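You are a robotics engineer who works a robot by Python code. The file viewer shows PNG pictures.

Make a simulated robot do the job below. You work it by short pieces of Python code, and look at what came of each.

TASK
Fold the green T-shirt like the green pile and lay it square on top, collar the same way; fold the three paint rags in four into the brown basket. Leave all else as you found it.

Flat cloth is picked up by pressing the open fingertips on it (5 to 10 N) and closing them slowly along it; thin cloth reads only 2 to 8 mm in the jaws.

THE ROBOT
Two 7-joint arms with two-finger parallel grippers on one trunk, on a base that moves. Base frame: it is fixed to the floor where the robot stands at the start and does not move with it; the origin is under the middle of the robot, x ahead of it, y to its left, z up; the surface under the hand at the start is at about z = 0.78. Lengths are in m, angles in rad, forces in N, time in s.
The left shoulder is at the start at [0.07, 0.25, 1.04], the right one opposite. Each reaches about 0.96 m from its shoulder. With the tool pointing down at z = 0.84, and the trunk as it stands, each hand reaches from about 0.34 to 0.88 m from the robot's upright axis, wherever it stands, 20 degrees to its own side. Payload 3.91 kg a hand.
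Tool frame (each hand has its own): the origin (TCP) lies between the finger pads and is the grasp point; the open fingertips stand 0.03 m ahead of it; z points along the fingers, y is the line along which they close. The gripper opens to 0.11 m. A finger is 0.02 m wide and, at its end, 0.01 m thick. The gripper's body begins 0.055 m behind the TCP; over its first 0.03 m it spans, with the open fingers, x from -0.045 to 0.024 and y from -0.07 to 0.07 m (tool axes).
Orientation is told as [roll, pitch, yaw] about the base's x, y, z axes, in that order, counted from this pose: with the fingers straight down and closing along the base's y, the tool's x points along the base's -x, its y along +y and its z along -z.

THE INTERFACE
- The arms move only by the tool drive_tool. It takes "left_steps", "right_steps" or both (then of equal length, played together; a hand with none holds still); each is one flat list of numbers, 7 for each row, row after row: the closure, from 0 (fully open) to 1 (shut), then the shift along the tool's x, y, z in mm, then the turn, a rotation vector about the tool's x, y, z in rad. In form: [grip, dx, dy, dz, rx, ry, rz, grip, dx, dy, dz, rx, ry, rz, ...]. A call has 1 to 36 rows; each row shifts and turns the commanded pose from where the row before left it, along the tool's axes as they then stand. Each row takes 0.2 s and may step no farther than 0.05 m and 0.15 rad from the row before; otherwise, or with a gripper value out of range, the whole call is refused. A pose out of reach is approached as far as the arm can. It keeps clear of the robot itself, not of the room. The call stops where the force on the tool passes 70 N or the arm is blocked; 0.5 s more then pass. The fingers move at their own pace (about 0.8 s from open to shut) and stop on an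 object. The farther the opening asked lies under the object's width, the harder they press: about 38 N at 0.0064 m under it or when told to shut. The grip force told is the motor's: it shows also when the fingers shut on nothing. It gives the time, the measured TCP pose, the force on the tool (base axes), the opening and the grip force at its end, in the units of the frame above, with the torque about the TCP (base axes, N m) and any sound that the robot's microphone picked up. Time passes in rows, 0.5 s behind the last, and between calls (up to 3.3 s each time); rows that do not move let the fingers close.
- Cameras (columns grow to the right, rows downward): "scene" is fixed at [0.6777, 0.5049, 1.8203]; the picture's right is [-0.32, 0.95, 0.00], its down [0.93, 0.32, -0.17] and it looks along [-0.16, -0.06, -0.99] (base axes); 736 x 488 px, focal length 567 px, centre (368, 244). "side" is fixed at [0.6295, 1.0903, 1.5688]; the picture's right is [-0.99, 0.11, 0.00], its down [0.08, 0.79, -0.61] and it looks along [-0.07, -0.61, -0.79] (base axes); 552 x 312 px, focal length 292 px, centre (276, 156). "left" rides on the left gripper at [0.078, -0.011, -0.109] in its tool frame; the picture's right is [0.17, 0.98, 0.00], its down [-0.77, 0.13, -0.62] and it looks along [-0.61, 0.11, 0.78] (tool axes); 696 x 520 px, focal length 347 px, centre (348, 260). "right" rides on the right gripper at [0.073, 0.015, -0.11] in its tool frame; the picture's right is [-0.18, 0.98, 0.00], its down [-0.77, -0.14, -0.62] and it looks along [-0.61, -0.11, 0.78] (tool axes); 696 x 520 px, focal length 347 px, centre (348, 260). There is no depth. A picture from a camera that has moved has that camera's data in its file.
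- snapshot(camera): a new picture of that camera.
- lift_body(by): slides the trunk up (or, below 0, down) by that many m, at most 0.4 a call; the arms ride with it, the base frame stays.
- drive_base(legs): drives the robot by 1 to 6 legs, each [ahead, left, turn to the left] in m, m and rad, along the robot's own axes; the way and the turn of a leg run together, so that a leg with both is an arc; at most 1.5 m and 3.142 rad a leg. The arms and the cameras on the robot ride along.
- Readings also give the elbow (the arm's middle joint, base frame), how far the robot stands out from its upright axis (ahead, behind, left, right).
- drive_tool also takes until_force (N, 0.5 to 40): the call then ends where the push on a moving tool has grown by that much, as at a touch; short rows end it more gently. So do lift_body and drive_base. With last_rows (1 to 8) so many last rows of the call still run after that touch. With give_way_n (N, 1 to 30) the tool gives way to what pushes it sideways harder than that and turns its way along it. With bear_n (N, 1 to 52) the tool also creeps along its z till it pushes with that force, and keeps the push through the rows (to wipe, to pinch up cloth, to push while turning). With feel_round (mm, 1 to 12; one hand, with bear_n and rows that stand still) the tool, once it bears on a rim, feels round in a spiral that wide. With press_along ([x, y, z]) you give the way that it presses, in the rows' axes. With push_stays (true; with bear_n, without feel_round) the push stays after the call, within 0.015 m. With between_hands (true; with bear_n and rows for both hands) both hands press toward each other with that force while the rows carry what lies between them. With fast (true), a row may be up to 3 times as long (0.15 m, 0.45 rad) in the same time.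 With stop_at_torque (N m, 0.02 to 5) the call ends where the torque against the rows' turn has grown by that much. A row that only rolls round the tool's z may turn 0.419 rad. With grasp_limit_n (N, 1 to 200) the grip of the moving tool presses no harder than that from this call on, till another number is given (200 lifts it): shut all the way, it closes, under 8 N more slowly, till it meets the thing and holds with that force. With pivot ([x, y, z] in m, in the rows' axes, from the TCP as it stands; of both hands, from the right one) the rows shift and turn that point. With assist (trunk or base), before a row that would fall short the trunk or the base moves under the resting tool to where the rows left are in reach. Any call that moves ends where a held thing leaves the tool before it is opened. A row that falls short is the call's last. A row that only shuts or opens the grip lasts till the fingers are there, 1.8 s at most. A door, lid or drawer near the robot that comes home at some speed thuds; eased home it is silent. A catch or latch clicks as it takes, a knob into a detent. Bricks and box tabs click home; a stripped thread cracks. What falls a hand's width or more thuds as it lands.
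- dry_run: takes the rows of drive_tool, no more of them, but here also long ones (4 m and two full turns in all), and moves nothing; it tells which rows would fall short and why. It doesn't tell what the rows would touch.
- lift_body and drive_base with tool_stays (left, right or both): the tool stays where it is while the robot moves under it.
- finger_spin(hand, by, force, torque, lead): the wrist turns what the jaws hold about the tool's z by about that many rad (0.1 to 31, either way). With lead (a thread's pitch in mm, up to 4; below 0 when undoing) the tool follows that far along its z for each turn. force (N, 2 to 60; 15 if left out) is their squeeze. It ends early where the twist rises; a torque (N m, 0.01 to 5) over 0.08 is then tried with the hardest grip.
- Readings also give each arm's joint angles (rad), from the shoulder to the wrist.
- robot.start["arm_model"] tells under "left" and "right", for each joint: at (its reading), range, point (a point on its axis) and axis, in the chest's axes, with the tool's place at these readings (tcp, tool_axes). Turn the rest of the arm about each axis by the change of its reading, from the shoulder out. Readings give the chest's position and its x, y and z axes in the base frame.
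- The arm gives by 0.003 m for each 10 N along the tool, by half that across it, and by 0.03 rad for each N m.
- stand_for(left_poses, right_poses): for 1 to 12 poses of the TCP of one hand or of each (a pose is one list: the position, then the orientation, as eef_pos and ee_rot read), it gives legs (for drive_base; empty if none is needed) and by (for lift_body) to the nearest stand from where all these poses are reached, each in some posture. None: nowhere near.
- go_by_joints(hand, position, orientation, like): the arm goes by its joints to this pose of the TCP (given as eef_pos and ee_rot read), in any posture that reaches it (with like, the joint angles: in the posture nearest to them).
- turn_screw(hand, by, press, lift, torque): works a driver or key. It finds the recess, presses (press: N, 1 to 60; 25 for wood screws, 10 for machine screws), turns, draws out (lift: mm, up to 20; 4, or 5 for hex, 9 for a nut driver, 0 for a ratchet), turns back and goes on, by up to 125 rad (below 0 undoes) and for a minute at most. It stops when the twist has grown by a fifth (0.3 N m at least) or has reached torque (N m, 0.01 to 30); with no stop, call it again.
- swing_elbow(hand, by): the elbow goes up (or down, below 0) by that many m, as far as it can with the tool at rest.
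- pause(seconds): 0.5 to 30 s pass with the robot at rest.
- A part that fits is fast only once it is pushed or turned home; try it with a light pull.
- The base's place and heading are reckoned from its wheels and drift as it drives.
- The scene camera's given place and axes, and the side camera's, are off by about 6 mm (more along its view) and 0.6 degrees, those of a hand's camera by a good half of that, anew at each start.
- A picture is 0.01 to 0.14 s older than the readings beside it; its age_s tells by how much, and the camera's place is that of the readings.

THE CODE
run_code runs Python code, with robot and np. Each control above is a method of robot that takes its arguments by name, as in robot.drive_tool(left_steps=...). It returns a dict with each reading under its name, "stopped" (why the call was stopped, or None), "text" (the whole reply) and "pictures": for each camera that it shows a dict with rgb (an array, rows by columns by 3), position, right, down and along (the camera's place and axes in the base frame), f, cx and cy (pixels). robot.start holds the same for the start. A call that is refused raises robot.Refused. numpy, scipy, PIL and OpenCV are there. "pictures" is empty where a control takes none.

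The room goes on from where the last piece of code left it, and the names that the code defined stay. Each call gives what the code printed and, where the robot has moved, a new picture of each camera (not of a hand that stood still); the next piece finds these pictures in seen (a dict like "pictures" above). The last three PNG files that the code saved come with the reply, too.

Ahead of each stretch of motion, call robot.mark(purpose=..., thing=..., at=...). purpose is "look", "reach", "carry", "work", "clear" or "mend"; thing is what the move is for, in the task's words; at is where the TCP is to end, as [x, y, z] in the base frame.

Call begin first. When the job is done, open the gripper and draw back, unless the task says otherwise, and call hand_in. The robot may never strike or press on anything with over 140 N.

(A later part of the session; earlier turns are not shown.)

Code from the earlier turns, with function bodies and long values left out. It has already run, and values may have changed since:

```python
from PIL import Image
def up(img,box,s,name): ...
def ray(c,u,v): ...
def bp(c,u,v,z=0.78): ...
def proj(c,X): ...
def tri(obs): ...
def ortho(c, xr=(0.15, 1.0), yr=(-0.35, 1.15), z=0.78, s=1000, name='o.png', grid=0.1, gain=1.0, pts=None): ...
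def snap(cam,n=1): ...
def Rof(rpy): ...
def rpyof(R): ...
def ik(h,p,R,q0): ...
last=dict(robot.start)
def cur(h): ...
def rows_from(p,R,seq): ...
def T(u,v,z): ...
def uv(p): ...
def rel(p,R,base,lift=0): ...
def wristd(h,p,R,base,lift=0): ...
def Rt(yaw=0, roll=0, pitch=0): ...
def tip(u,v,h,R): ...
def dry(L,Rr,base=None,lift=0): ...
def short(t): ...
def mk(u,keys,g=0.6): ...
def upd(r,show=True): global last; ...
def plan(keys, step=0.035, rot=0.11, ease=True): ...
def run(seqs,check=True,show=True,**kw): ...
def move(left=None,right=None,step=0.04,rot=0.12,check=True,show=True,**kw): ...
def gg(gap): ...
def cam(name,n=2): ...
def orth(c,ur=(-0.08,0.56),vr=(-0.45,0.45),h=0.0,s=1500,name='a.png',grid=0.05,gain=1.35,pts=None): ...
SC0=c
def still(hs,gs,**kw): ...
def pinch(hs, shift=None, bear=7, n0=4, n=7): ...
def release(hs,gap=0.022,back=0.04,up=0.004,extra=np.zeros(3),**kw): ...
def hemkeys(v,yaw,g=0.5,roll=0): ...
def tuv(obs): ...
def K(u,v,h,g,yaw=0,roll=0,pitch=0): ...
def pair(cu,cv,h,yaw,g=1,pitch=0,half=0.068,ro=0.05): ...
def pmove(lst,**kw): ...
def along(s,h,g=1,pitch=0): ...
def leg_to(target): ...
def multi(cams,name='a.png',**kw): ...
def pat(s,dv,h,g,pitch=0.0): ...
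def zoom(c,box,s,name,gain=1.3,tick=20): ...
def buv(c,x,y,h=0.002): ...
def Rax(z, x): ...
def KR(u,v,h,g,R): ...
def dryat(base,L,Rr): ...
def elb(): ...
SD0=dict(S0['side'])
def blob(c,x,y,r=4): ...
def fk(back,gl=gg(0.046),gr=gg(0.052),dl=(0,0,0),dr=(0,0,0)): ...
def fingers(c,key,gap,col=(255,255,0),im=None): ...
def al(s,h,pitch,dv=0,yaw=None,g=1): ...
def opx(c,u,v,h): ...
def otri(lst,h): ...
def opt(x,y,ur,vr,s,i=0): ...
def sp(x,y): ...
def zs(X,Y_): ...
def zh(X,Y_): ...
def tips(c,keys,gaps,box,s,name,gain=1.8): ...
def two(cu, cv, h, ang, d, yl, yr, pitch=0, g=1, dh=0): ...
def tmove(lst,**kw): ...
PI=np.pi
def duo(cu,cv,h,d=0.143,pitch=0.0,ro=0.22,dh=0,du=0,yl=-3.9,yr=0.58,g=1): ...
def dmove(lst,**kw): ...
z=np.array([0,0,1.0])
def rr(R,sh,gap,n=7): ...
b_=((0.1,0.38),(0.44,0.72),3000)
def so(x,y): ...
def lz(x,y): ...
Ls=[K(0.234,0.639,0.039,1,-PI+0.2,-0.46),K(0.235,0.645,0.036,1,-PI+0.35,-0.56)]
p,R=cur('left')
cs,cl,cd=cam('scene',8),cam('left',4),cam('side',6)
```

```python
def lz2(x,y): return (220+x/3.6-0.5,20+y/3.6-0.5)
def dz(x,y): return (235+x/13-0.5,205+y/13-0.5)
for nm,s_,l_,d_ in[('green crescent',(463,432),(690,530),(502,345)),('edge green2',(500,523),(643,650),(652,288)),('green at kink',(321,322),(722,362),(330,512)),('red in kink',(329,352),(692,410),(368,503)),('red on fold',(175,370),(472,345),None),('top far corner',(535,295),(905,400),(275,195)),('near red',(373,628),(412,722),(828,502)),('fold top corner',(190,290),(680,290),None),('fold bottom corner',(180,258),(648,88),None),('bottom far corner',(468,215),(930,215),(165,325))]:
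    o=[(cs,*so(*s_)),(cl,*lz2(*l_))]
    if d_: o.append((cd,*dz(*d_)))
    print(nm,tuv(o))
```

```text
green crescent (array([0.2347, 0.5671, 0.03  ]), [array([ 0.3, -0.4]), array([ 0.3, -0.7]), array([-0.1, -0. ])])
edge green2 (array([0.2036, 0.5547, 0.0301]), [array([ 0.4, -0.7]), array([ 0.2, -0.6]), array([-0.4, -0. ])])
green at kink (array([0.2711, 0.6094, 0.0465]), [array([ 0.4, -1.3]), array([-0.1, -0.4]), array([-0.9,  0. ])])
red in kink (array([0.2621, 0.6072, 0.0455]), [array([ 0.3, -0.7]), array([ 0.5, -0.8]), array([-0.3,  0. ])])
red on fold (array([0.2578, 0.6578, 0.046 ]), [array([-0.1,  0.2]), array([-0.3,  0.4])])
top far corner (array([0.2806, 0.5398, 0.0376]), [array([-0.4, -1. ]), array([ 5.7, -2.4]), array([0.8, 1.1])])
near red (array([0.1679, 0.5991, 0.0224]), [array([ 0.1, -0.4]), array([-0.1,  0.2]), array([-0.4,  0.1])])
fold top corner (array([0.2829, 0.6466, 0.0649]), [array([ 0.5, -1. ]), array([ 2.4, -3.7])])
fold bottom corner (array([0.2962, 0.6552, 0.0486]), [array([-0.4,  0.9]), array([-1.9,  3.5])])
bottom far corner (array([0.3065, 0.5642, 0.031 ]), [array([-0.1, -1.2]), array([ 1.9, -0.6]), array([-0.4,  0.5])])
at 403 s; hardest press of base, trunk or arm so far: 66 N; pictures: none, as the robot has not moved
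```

```python
g3=gg(0.03)
Ls=[K(0.265,0.657,0.092,g3,-PI+0.15,-0.28),K(0.278,0.648,0.075,g3,-PI+0.06,-0.12),K(0.278,0.647,0.048,g3,-PI+0.06,-0.1)]
robot.mark(purpose='mend',thing='grey paint rag',at=list(map(float,Ls[-1][0])))
r=move(left=Ls,step=0.015,rot=0.1)
cl=cam('left',3)
zoom(cl,(220,70,560,310),3.6,'b.png',1.9)
```

```text
t 405.1 stopped None base [0.0008, 0.4588, -0.093]
  left tcp [0.6623 0.8506 0.8578] tip uvh [0.278  0.6461] 0.048 rpy [0.105, -0.006, 3.103] F [-0.4, -0.2, 0.2] gap 0.0301 gf 0.1
  right tcp [0.5086 0.0938 0.9803] tip uvh [ 0.1998 -0.1191] 0.1703 rpy [-0.003, 0.003, 0.202] F [0.3, 0.0, 0.1] gap 0.11 gf 0.1
  TEXT: ["left joints allow a turn about the tool's z of: [0.175, -5.76]", 'hardest press of base, trunk or arm so far: 66 N', 'stops so far: 1']
at 405 s; hardest press of base, trunk or arm so far: 66 N; pictures: scene, left, side, b.png
```

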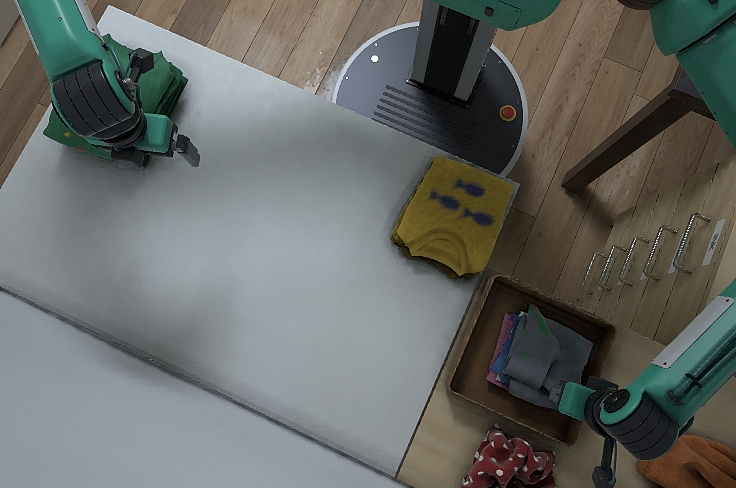

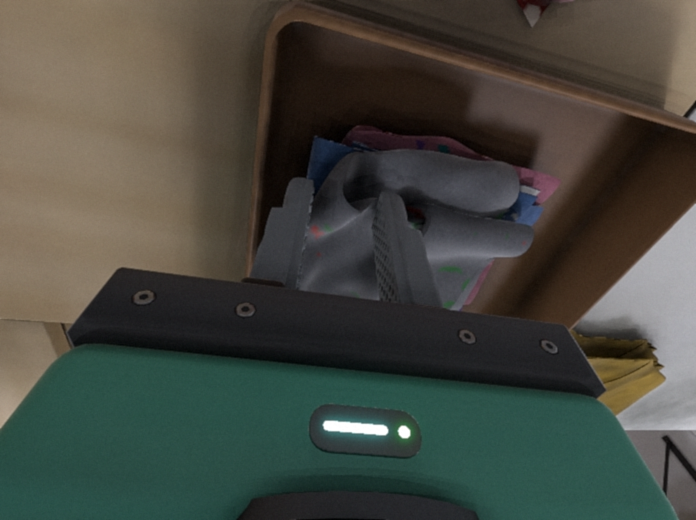

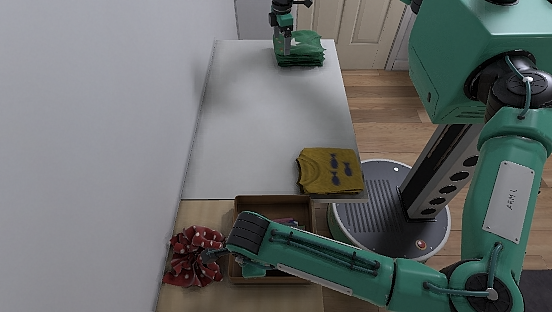

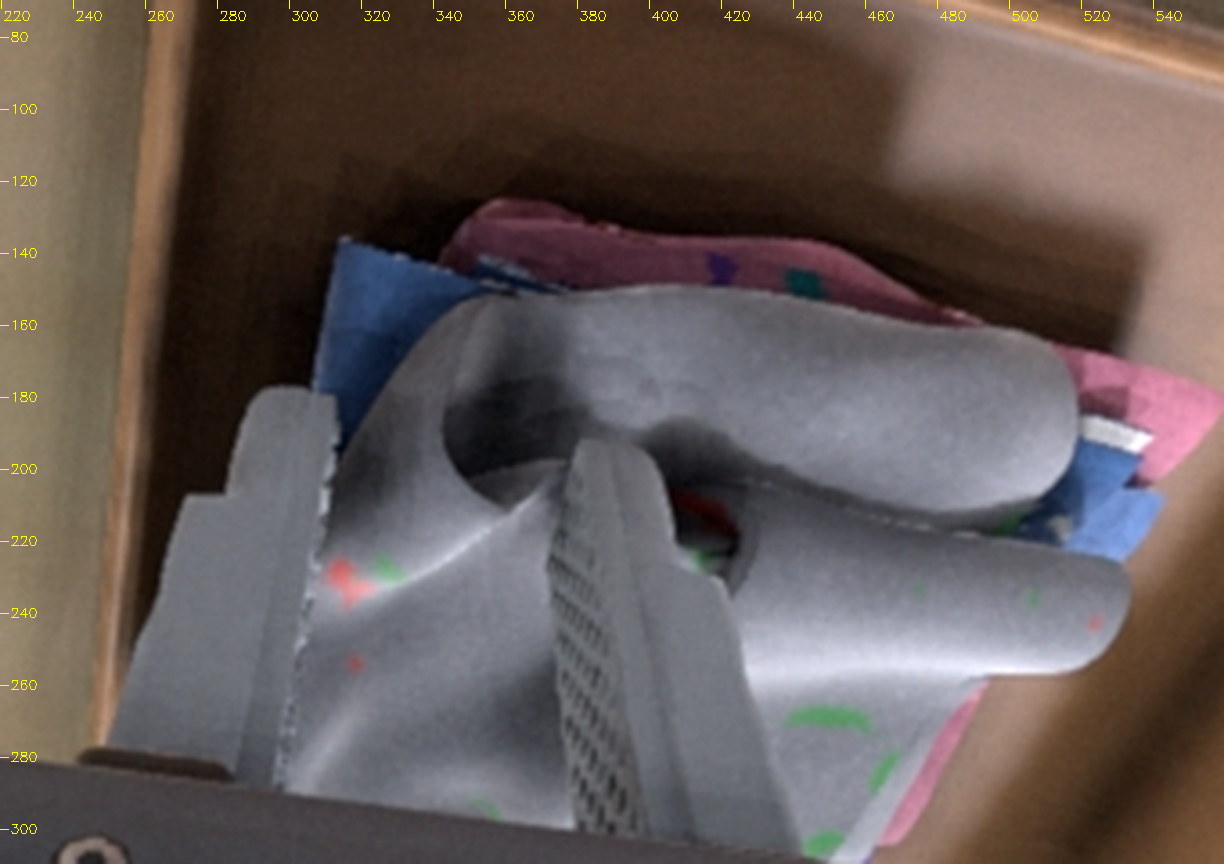

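```python
robot.mark(purpose='mend',thing='grey paint rag',at=list(map(float,K(0.298,0.659,0.033,1,-PI+0.2,-0.25)[0])))
k=K(0.279,0.6465,0.036,g3,-PI+0.06,-0.1)
r=run({'left':[K(0.2785,0.6465,0.041,g3,-PI+0.06,-0.1),k]+[(k[0],k[1],g) for g in(gg(0.022),gg(0.014),gg(0.006),1,1)]})
if last['left_finger_gap']>0.0012:
    r=move(left=[K(0.288,0.652,0.041,1,-PI+0.13,-0.17),K(0.298,0.659,0.033,1,-PI+0.2,-0.25)],step=0.006,rot=0.07)
cs,cl=cam('scene',5),cam('left',3)
orth(cs,name='a.png',ur=(0.1,0.38),vr=(0.44,0.72),h=0.035,s=3000,gain=2.0)
zoom(cl,(220,70,560,310),3.6,'b.png',1.9)
```

```text
t 407.3 stopped None base [0.0008, 0.4587, -0.093]
  left tcp [0.663  0.8507 0.8455] tip uvh [0.2787 0.6466] 0.0356 rpy [0.094, -0.005, 3.103] F [-0.3, 0.2, 0.5] gap 0.0028 gf 38.1
  right tcp [0.5086 0.0938 0.9803] tip uvh [ 0.1998 -0.1191] 0.1703 rpy [-0.003, 0.002, 0.202] F [0.3, -0.1, -0.4] gap 0.11 gf 0.0
  TEXT: ["left joints allow a turn about the tool's z of: [0.175, -5.76]", 'hardest press of base, trunk or arm so far: 66 N', 'stops so far: 1']
t 409.0 stopped None base [0.0008, 0.4588, -0.093]
  left tcp [0.6849 0.8658 0.8427] tip uvh [0.2988 0.6591] 0.0336 rpy [0.246, -0.054, -3.053] F [-0.4, 0.1, 0.2] gap 0.0028 gf 38.0
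  right tcp [0.5087 0.0939 0.9803] tip uvh [ 0.1999 -0.119 ] 0.1703 rpy [-0.003, 0.002, 0.202] F [0.3, 0.0, -0.1] gap 0.11 gf 0.0
  TEXT: ["left joints allow a turn about the tool's z of: [0.175, -5.76]", 'hardest press of base, trunk or arm so far: 66 N', 'stops so far: 1']
at 409 s; hardest press of base, trunk or arm so far: 66 N; pictures: scene, left, side, a.png, b.png
```

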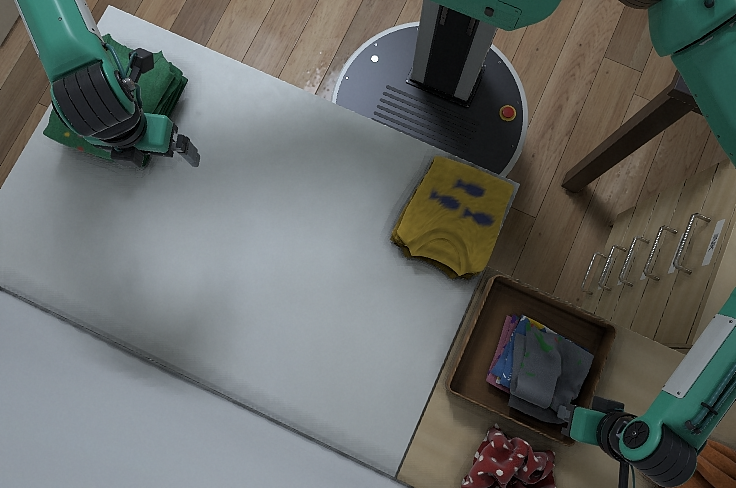

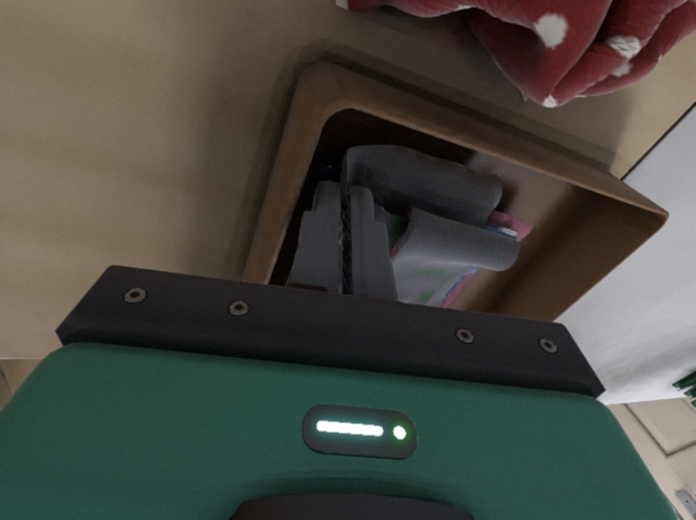

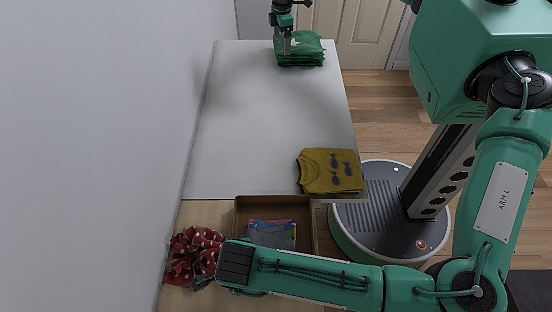

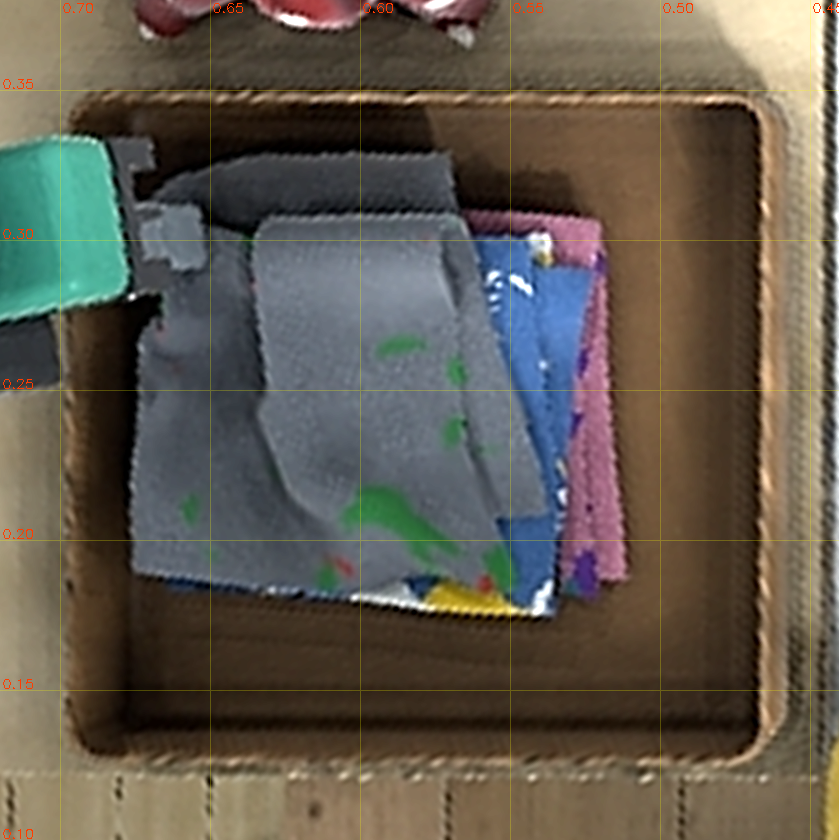

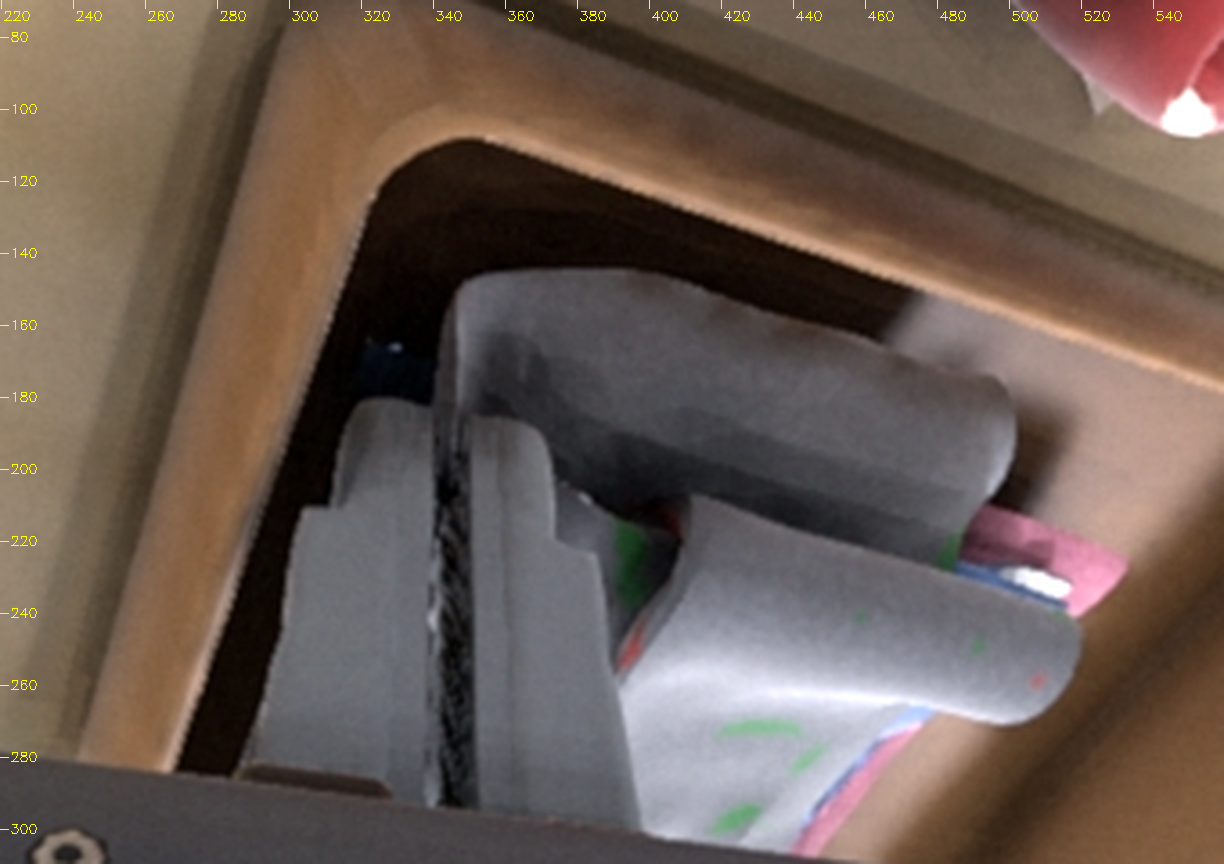

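```python
k=K(0.293,0.656,0.012,1,-PI+0.15,-0.25)
robot.mark(purpose='work',thing='grey paint rag',at=list(map(float,k[0])))
r=move(left=[k],step=0.004,rot=0.07,until_force=4)
p,R=cur('left'); yv=R[:,1]
robot.mark(purpose='clear',thing='grey paint rag',at=list(map(float,p-R[:,2]*0.07)))
sq=[(p+z*0.003,R,gg(0.008)),(p+z*0.008+yv*0.002,R,gg(0.017)),(p+z*0.012+yv*0.003,R,gg(0.019)),(p+z*0.012-R[:,2]*0.022+yv*0.003,R,gg(0.019)),(p+z*0.012-R[:,2]*0.06+yv*0.003,R,gg(0.019))]
r=run({'left':sq})
cs,cl,cd=cam('scene',8),cam('left',3),cam('side',4)
orth(cs,name='a.png',ur=(0.1,0.38),vr=(0.44,0.72),h=0.035,s=3000,gain=2.0)
zoom(cl,(220,70,560,310),3.6,'b.png',1.9)
```

```text
t 411.1 stopped stopped in row 7 (left hand): the force on the tool changed by as much as was asked; the commanded pose now lies on the row's line, as far along as the tool got base [0.0008, 0.4588, -0.093]
  left tcp [0.6797 0.8639 0.8255] tip uvh [0.2942 0.6568] 0.0164 rpy [0.246, -0.033, -3.087] F [-0.5, 0.2, 2.7] gap 0.0028 gf 38.2
  right tcp [0.5085 0.0938 0.9802] tip uvh [ 0.1997 -0.1191] 0.1702 rpy [-0.003, 0.002, 0.202] F [-0.1, 0.1, 0.1] gap 0.11 gf 0.1
  TEXT: ["left joints allow a turn about the tool's z of: [0.175, -5.76]", 'hardest press of base, trunk or arm so far: 66 N', 'stops so far: 1', "stopped in row 7 (left hand): the force on the tool changed by as much as was asked; the commanded pose now lies on the row's line, as far along as the tool got"]
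t 412.7 stopped None base [0.0008, 0.4587, -0.093]
  left tcp [0.681  0.8761 0.8959] tip uvh [0.2942 0.6691] 0.0868 rpy [0.246, -0.035, -3.088] F [0.2, 0.1, 0.1] gap 0.0189 gf 0.0
  right tcp [0.5089 0.0939 0.9802] tip uvh [ 0.2001 -0.119 ] 0.1702 rpy [-0.003, 0.003, 0.202] F [0.3, -0.2, 0.2] gap 0.11 gf 0.0
  TEXT: ["left joints allow a turn about the tool's z of: [0.175, -5.76]", 'hardest press of base, trunk or arm so far: 66 N', 'stops so far: 1']
at 413 s; hardest press of base, trunk or arm so far: 66 N; pictures: scene, left, side, a.png, b.png
```

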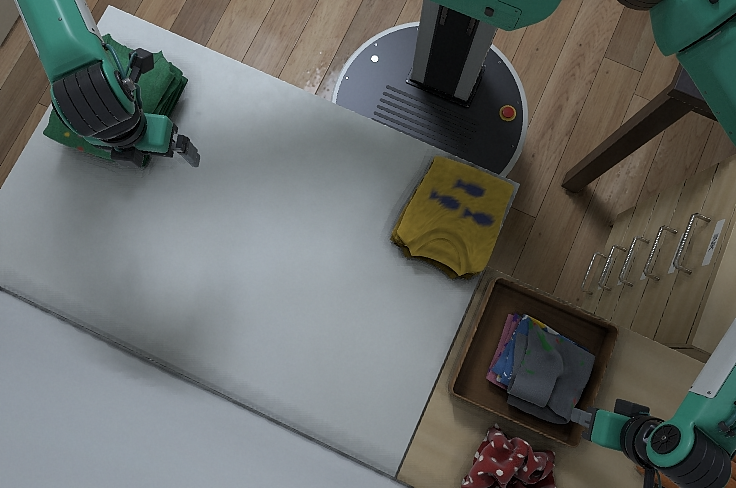

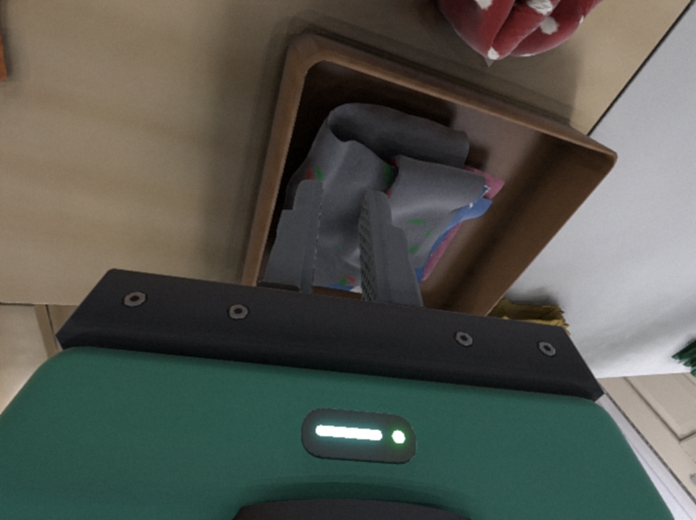

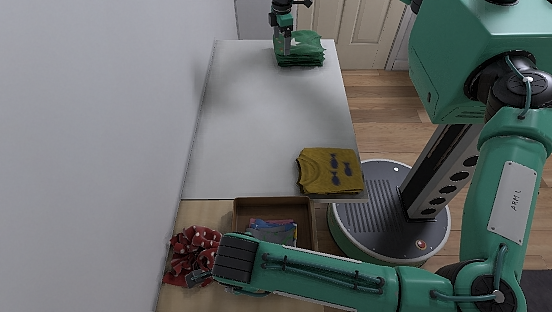

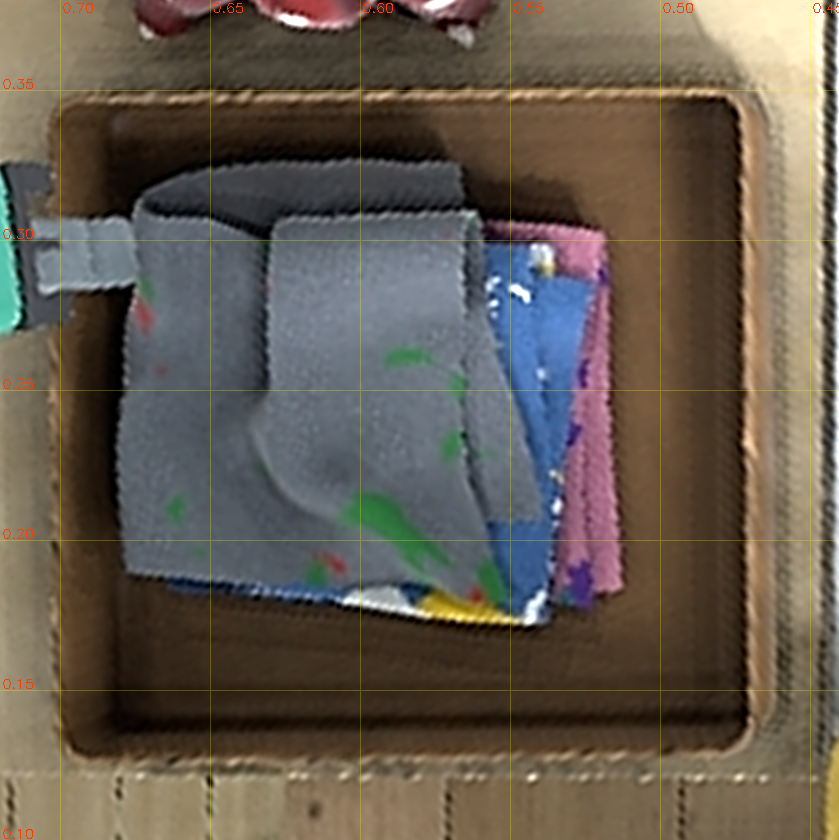

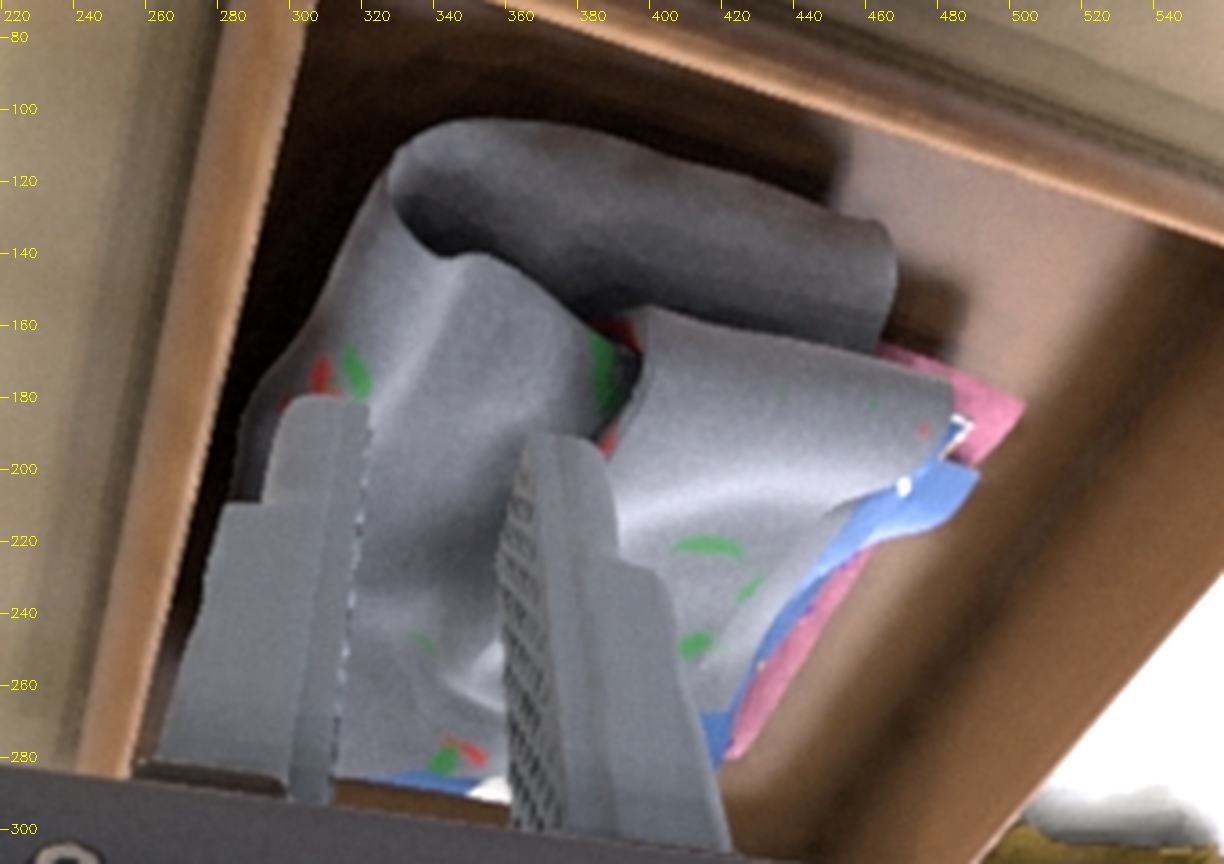

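```python
def lz3(x,y): return (220+x/3.6-0.5,70+y/3.6-0.5)
for nm,s_,l_ in[('green crescent',(407,357),(708,546)),('edge green2',(451,445),(695,645)),('red on fold',(143,316),(321,376)),('near red',(334,563),(470,750)),('fold top corner',(165,216),(455,255)),('fold corner',(142,200),(392,175)),('kink corner',(277,222),(648,308)),('top far corner',(476,213),(948,380)),('bottom far corner',(458,163),(885,228)),('blue white',(541,255),(960,430)),('pink corner',(603,232),(1024,405))]:
    print(nm,tuv([(cs,*so(*s_)),(cl,*lz3(*l_))]))
zoom(cs,(470,290,610,440),7,'a.png',2.1,10)
```

```text
green crescent (array([0.2603, 0.5858, 0.0308]), [array([ 0.2, -0.2]), array([ 0.5, -0.6])])
edge green2 (array([0.2309, 0.572 , 0.0256]), [array([-0.1,  0.1]), array([-0.1,  0.1])])
red on fold (array([0.2763, 0.6734, 0.0282]), [array([-1.2,  0.7]), array([-2.6,  2.8])])
near red (array([0.191 , 0.6121, 0.0227]), [array([-0.2,  0.1]), array([-0.3,  0.3])])
fold top corner (array([0.3085, 0.6622, 0.0426]), [array([-0.1,  0.1]), array([-0.3,  0.4])])
fold corner (array([0.3142, 0.6726, 0.0341]), [array([-0.4,  0.4]), array([-1. ,  1.4])])
kink corner (array([0.3065, 0.6263, 0.0391]), [array([-0.1,  0.2]), array([-0.3,  0.4])])
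top far corner (array([0.308 , 0.5609, 0.038 ]), [array([ 0.4, -0.5]), array([ 1.2, -1.5])])
bottom far corner (array([0.3246, 0.5728, 0.0148]), [array([ 0.3, -0.4]), array([ 1. , -1.4])])
blue white (array([0.2944, 0.5415, 0.0276]), [array([ 0.1, -0.1]), array([ 0.4, -0.5])])
pink corner (array([0.3009, 0.5225, 0.0202]), [array([ 0.5, -0.6]), array([ 1.3, -1.6])])
at 413 s; hardest press of base, trunk or arm so far: 66 N; pictures: a.png
```

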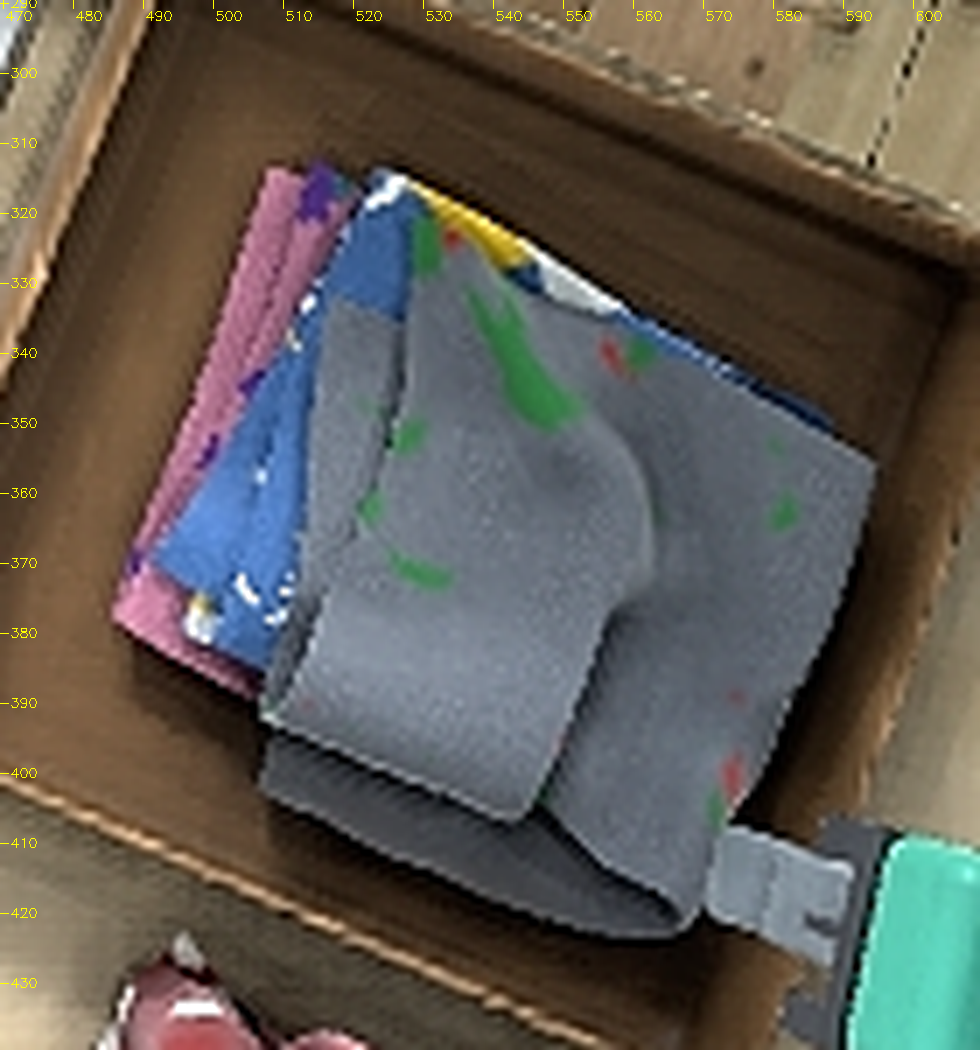

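```python
Ls=[K(0.27,0.63,0.16,gg(0.05),-PI+0.2,-0.15),K(0.17,0.45,0.23,0,-PI+0.3,0)]
robot.mark(purpose='clear',thing='grey paint rag',at=list(map(float,Ls[-1][0])))
r=move(left=Ls,step=0.04,rot=0.12)
elb()
cs,cd,cl,cr=[cam(n,4) for n in('scene','side','left','right')]
def br(c): return np.clip(c['rgb']*1.35,0,255).astype(np.uint8)
Image.fromarray(np.hstack([br(SC0),br(cs)])).save('a.png')
Image.fromarray(np.hstack([br(SD0),br(cd)])).resize((1656,468),Image.LANCZOS).save('b.png')
zoom(cd,(262,20,340,75),13,'c.png',1.7,10)
```

```text
t 415.1 stopped None base [0.0008, 0.4588, -0.093]
  left tcp [0.535  0.6631 1.0407] tip uvh [0.1699 0.4499] 0.2307 rpy [0.007, 0.0, -2.943] F [0.1, 0.0, 0.0] gap 0.1097 gf 0.0
  right tcp [0.5086 0.0935 0.9802] tip uvh [ 0.1998 -0.1194] 0.1702 rpy [-0.003, 0.002, 0.202] F [0.5, 0.1, 0.0] gap 0.11 gf 0.0
  TEXT: ["left joints allow a turn about the tool's z of: [1.222, -4.712]", 'hardest press of base, trunk or arm so far: 66 N', 'stops so far: 1']
  elbows [0.3739, 0.986, 1.134] [0.2299, -0.1531, 1.166] [ 1.6   1.06 -1.57  1.94 -1.56  1.59 -2.56]
at 415 s; hardest press of base, trunk or arm so far: 66 N; pictures: scene, left, side, a.png, b.png, c.png
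```

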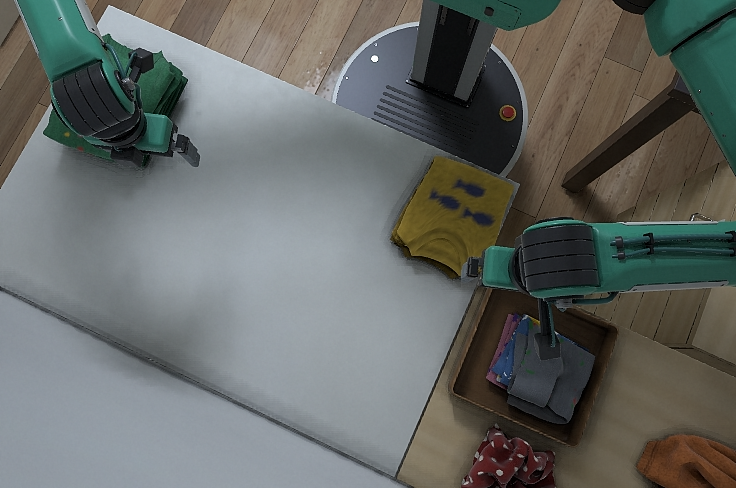

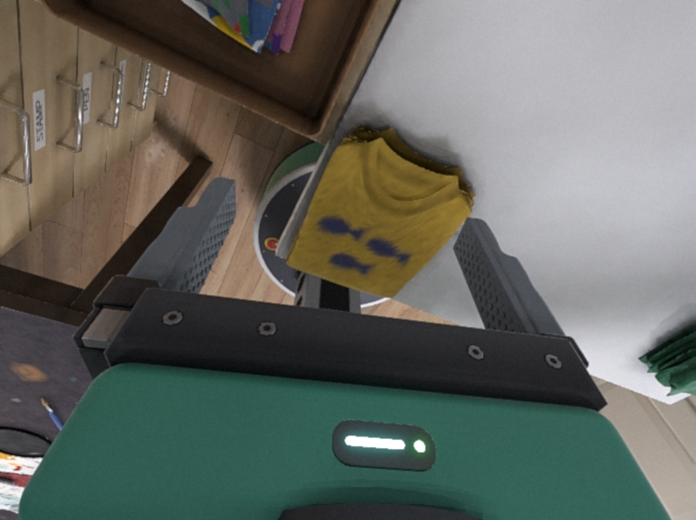

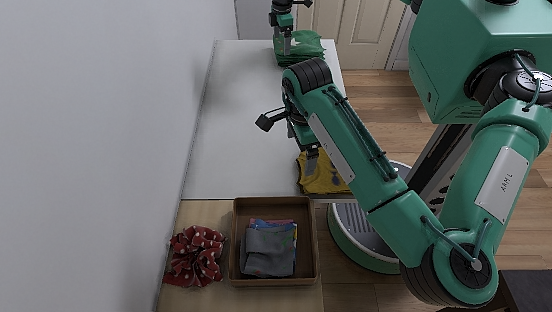

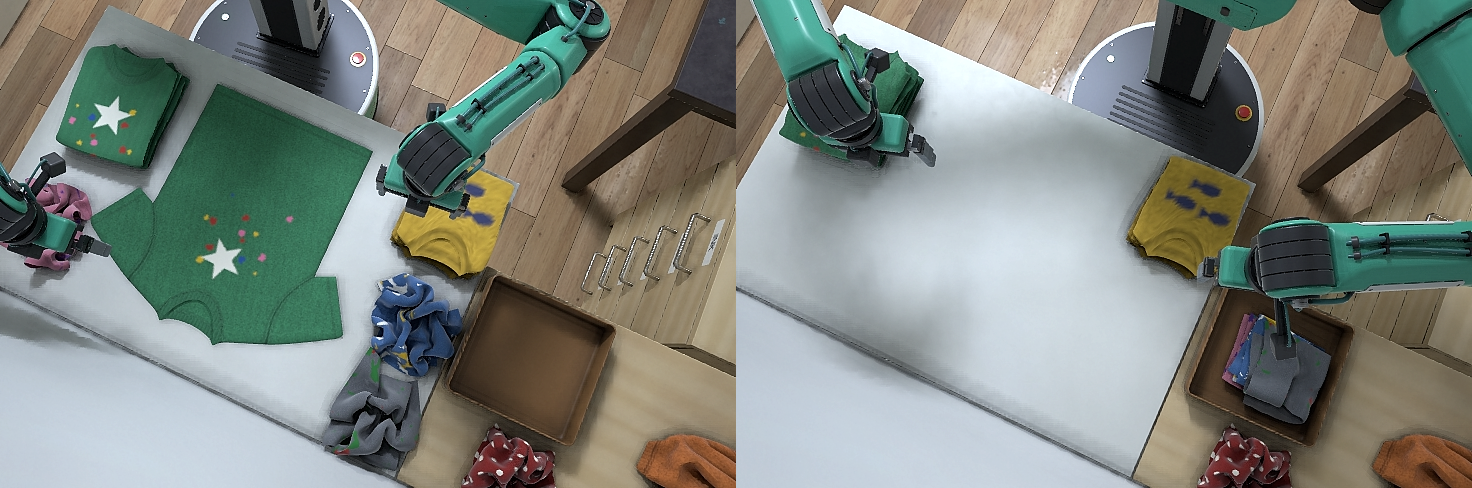

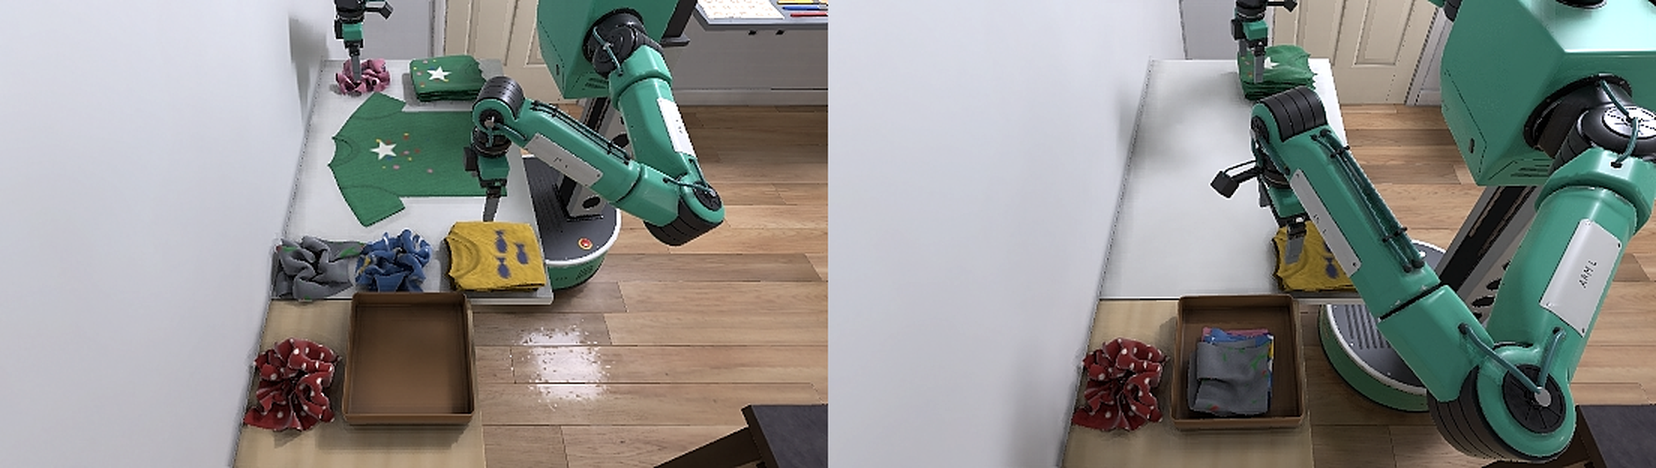

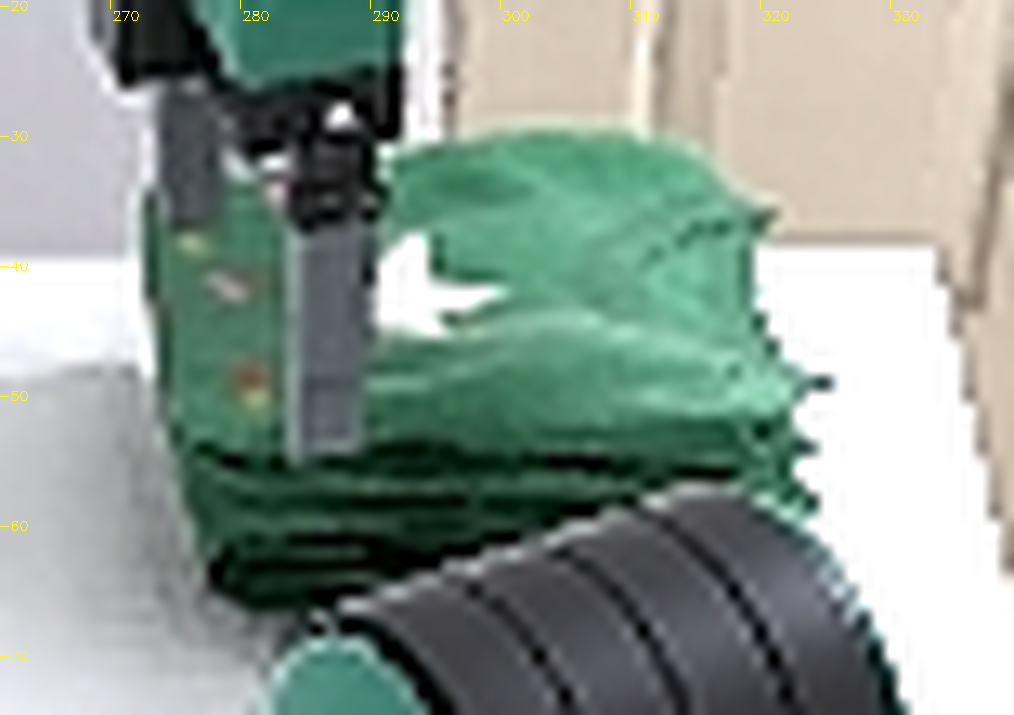

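Request:
hand_in()

```text
Handed in.
```

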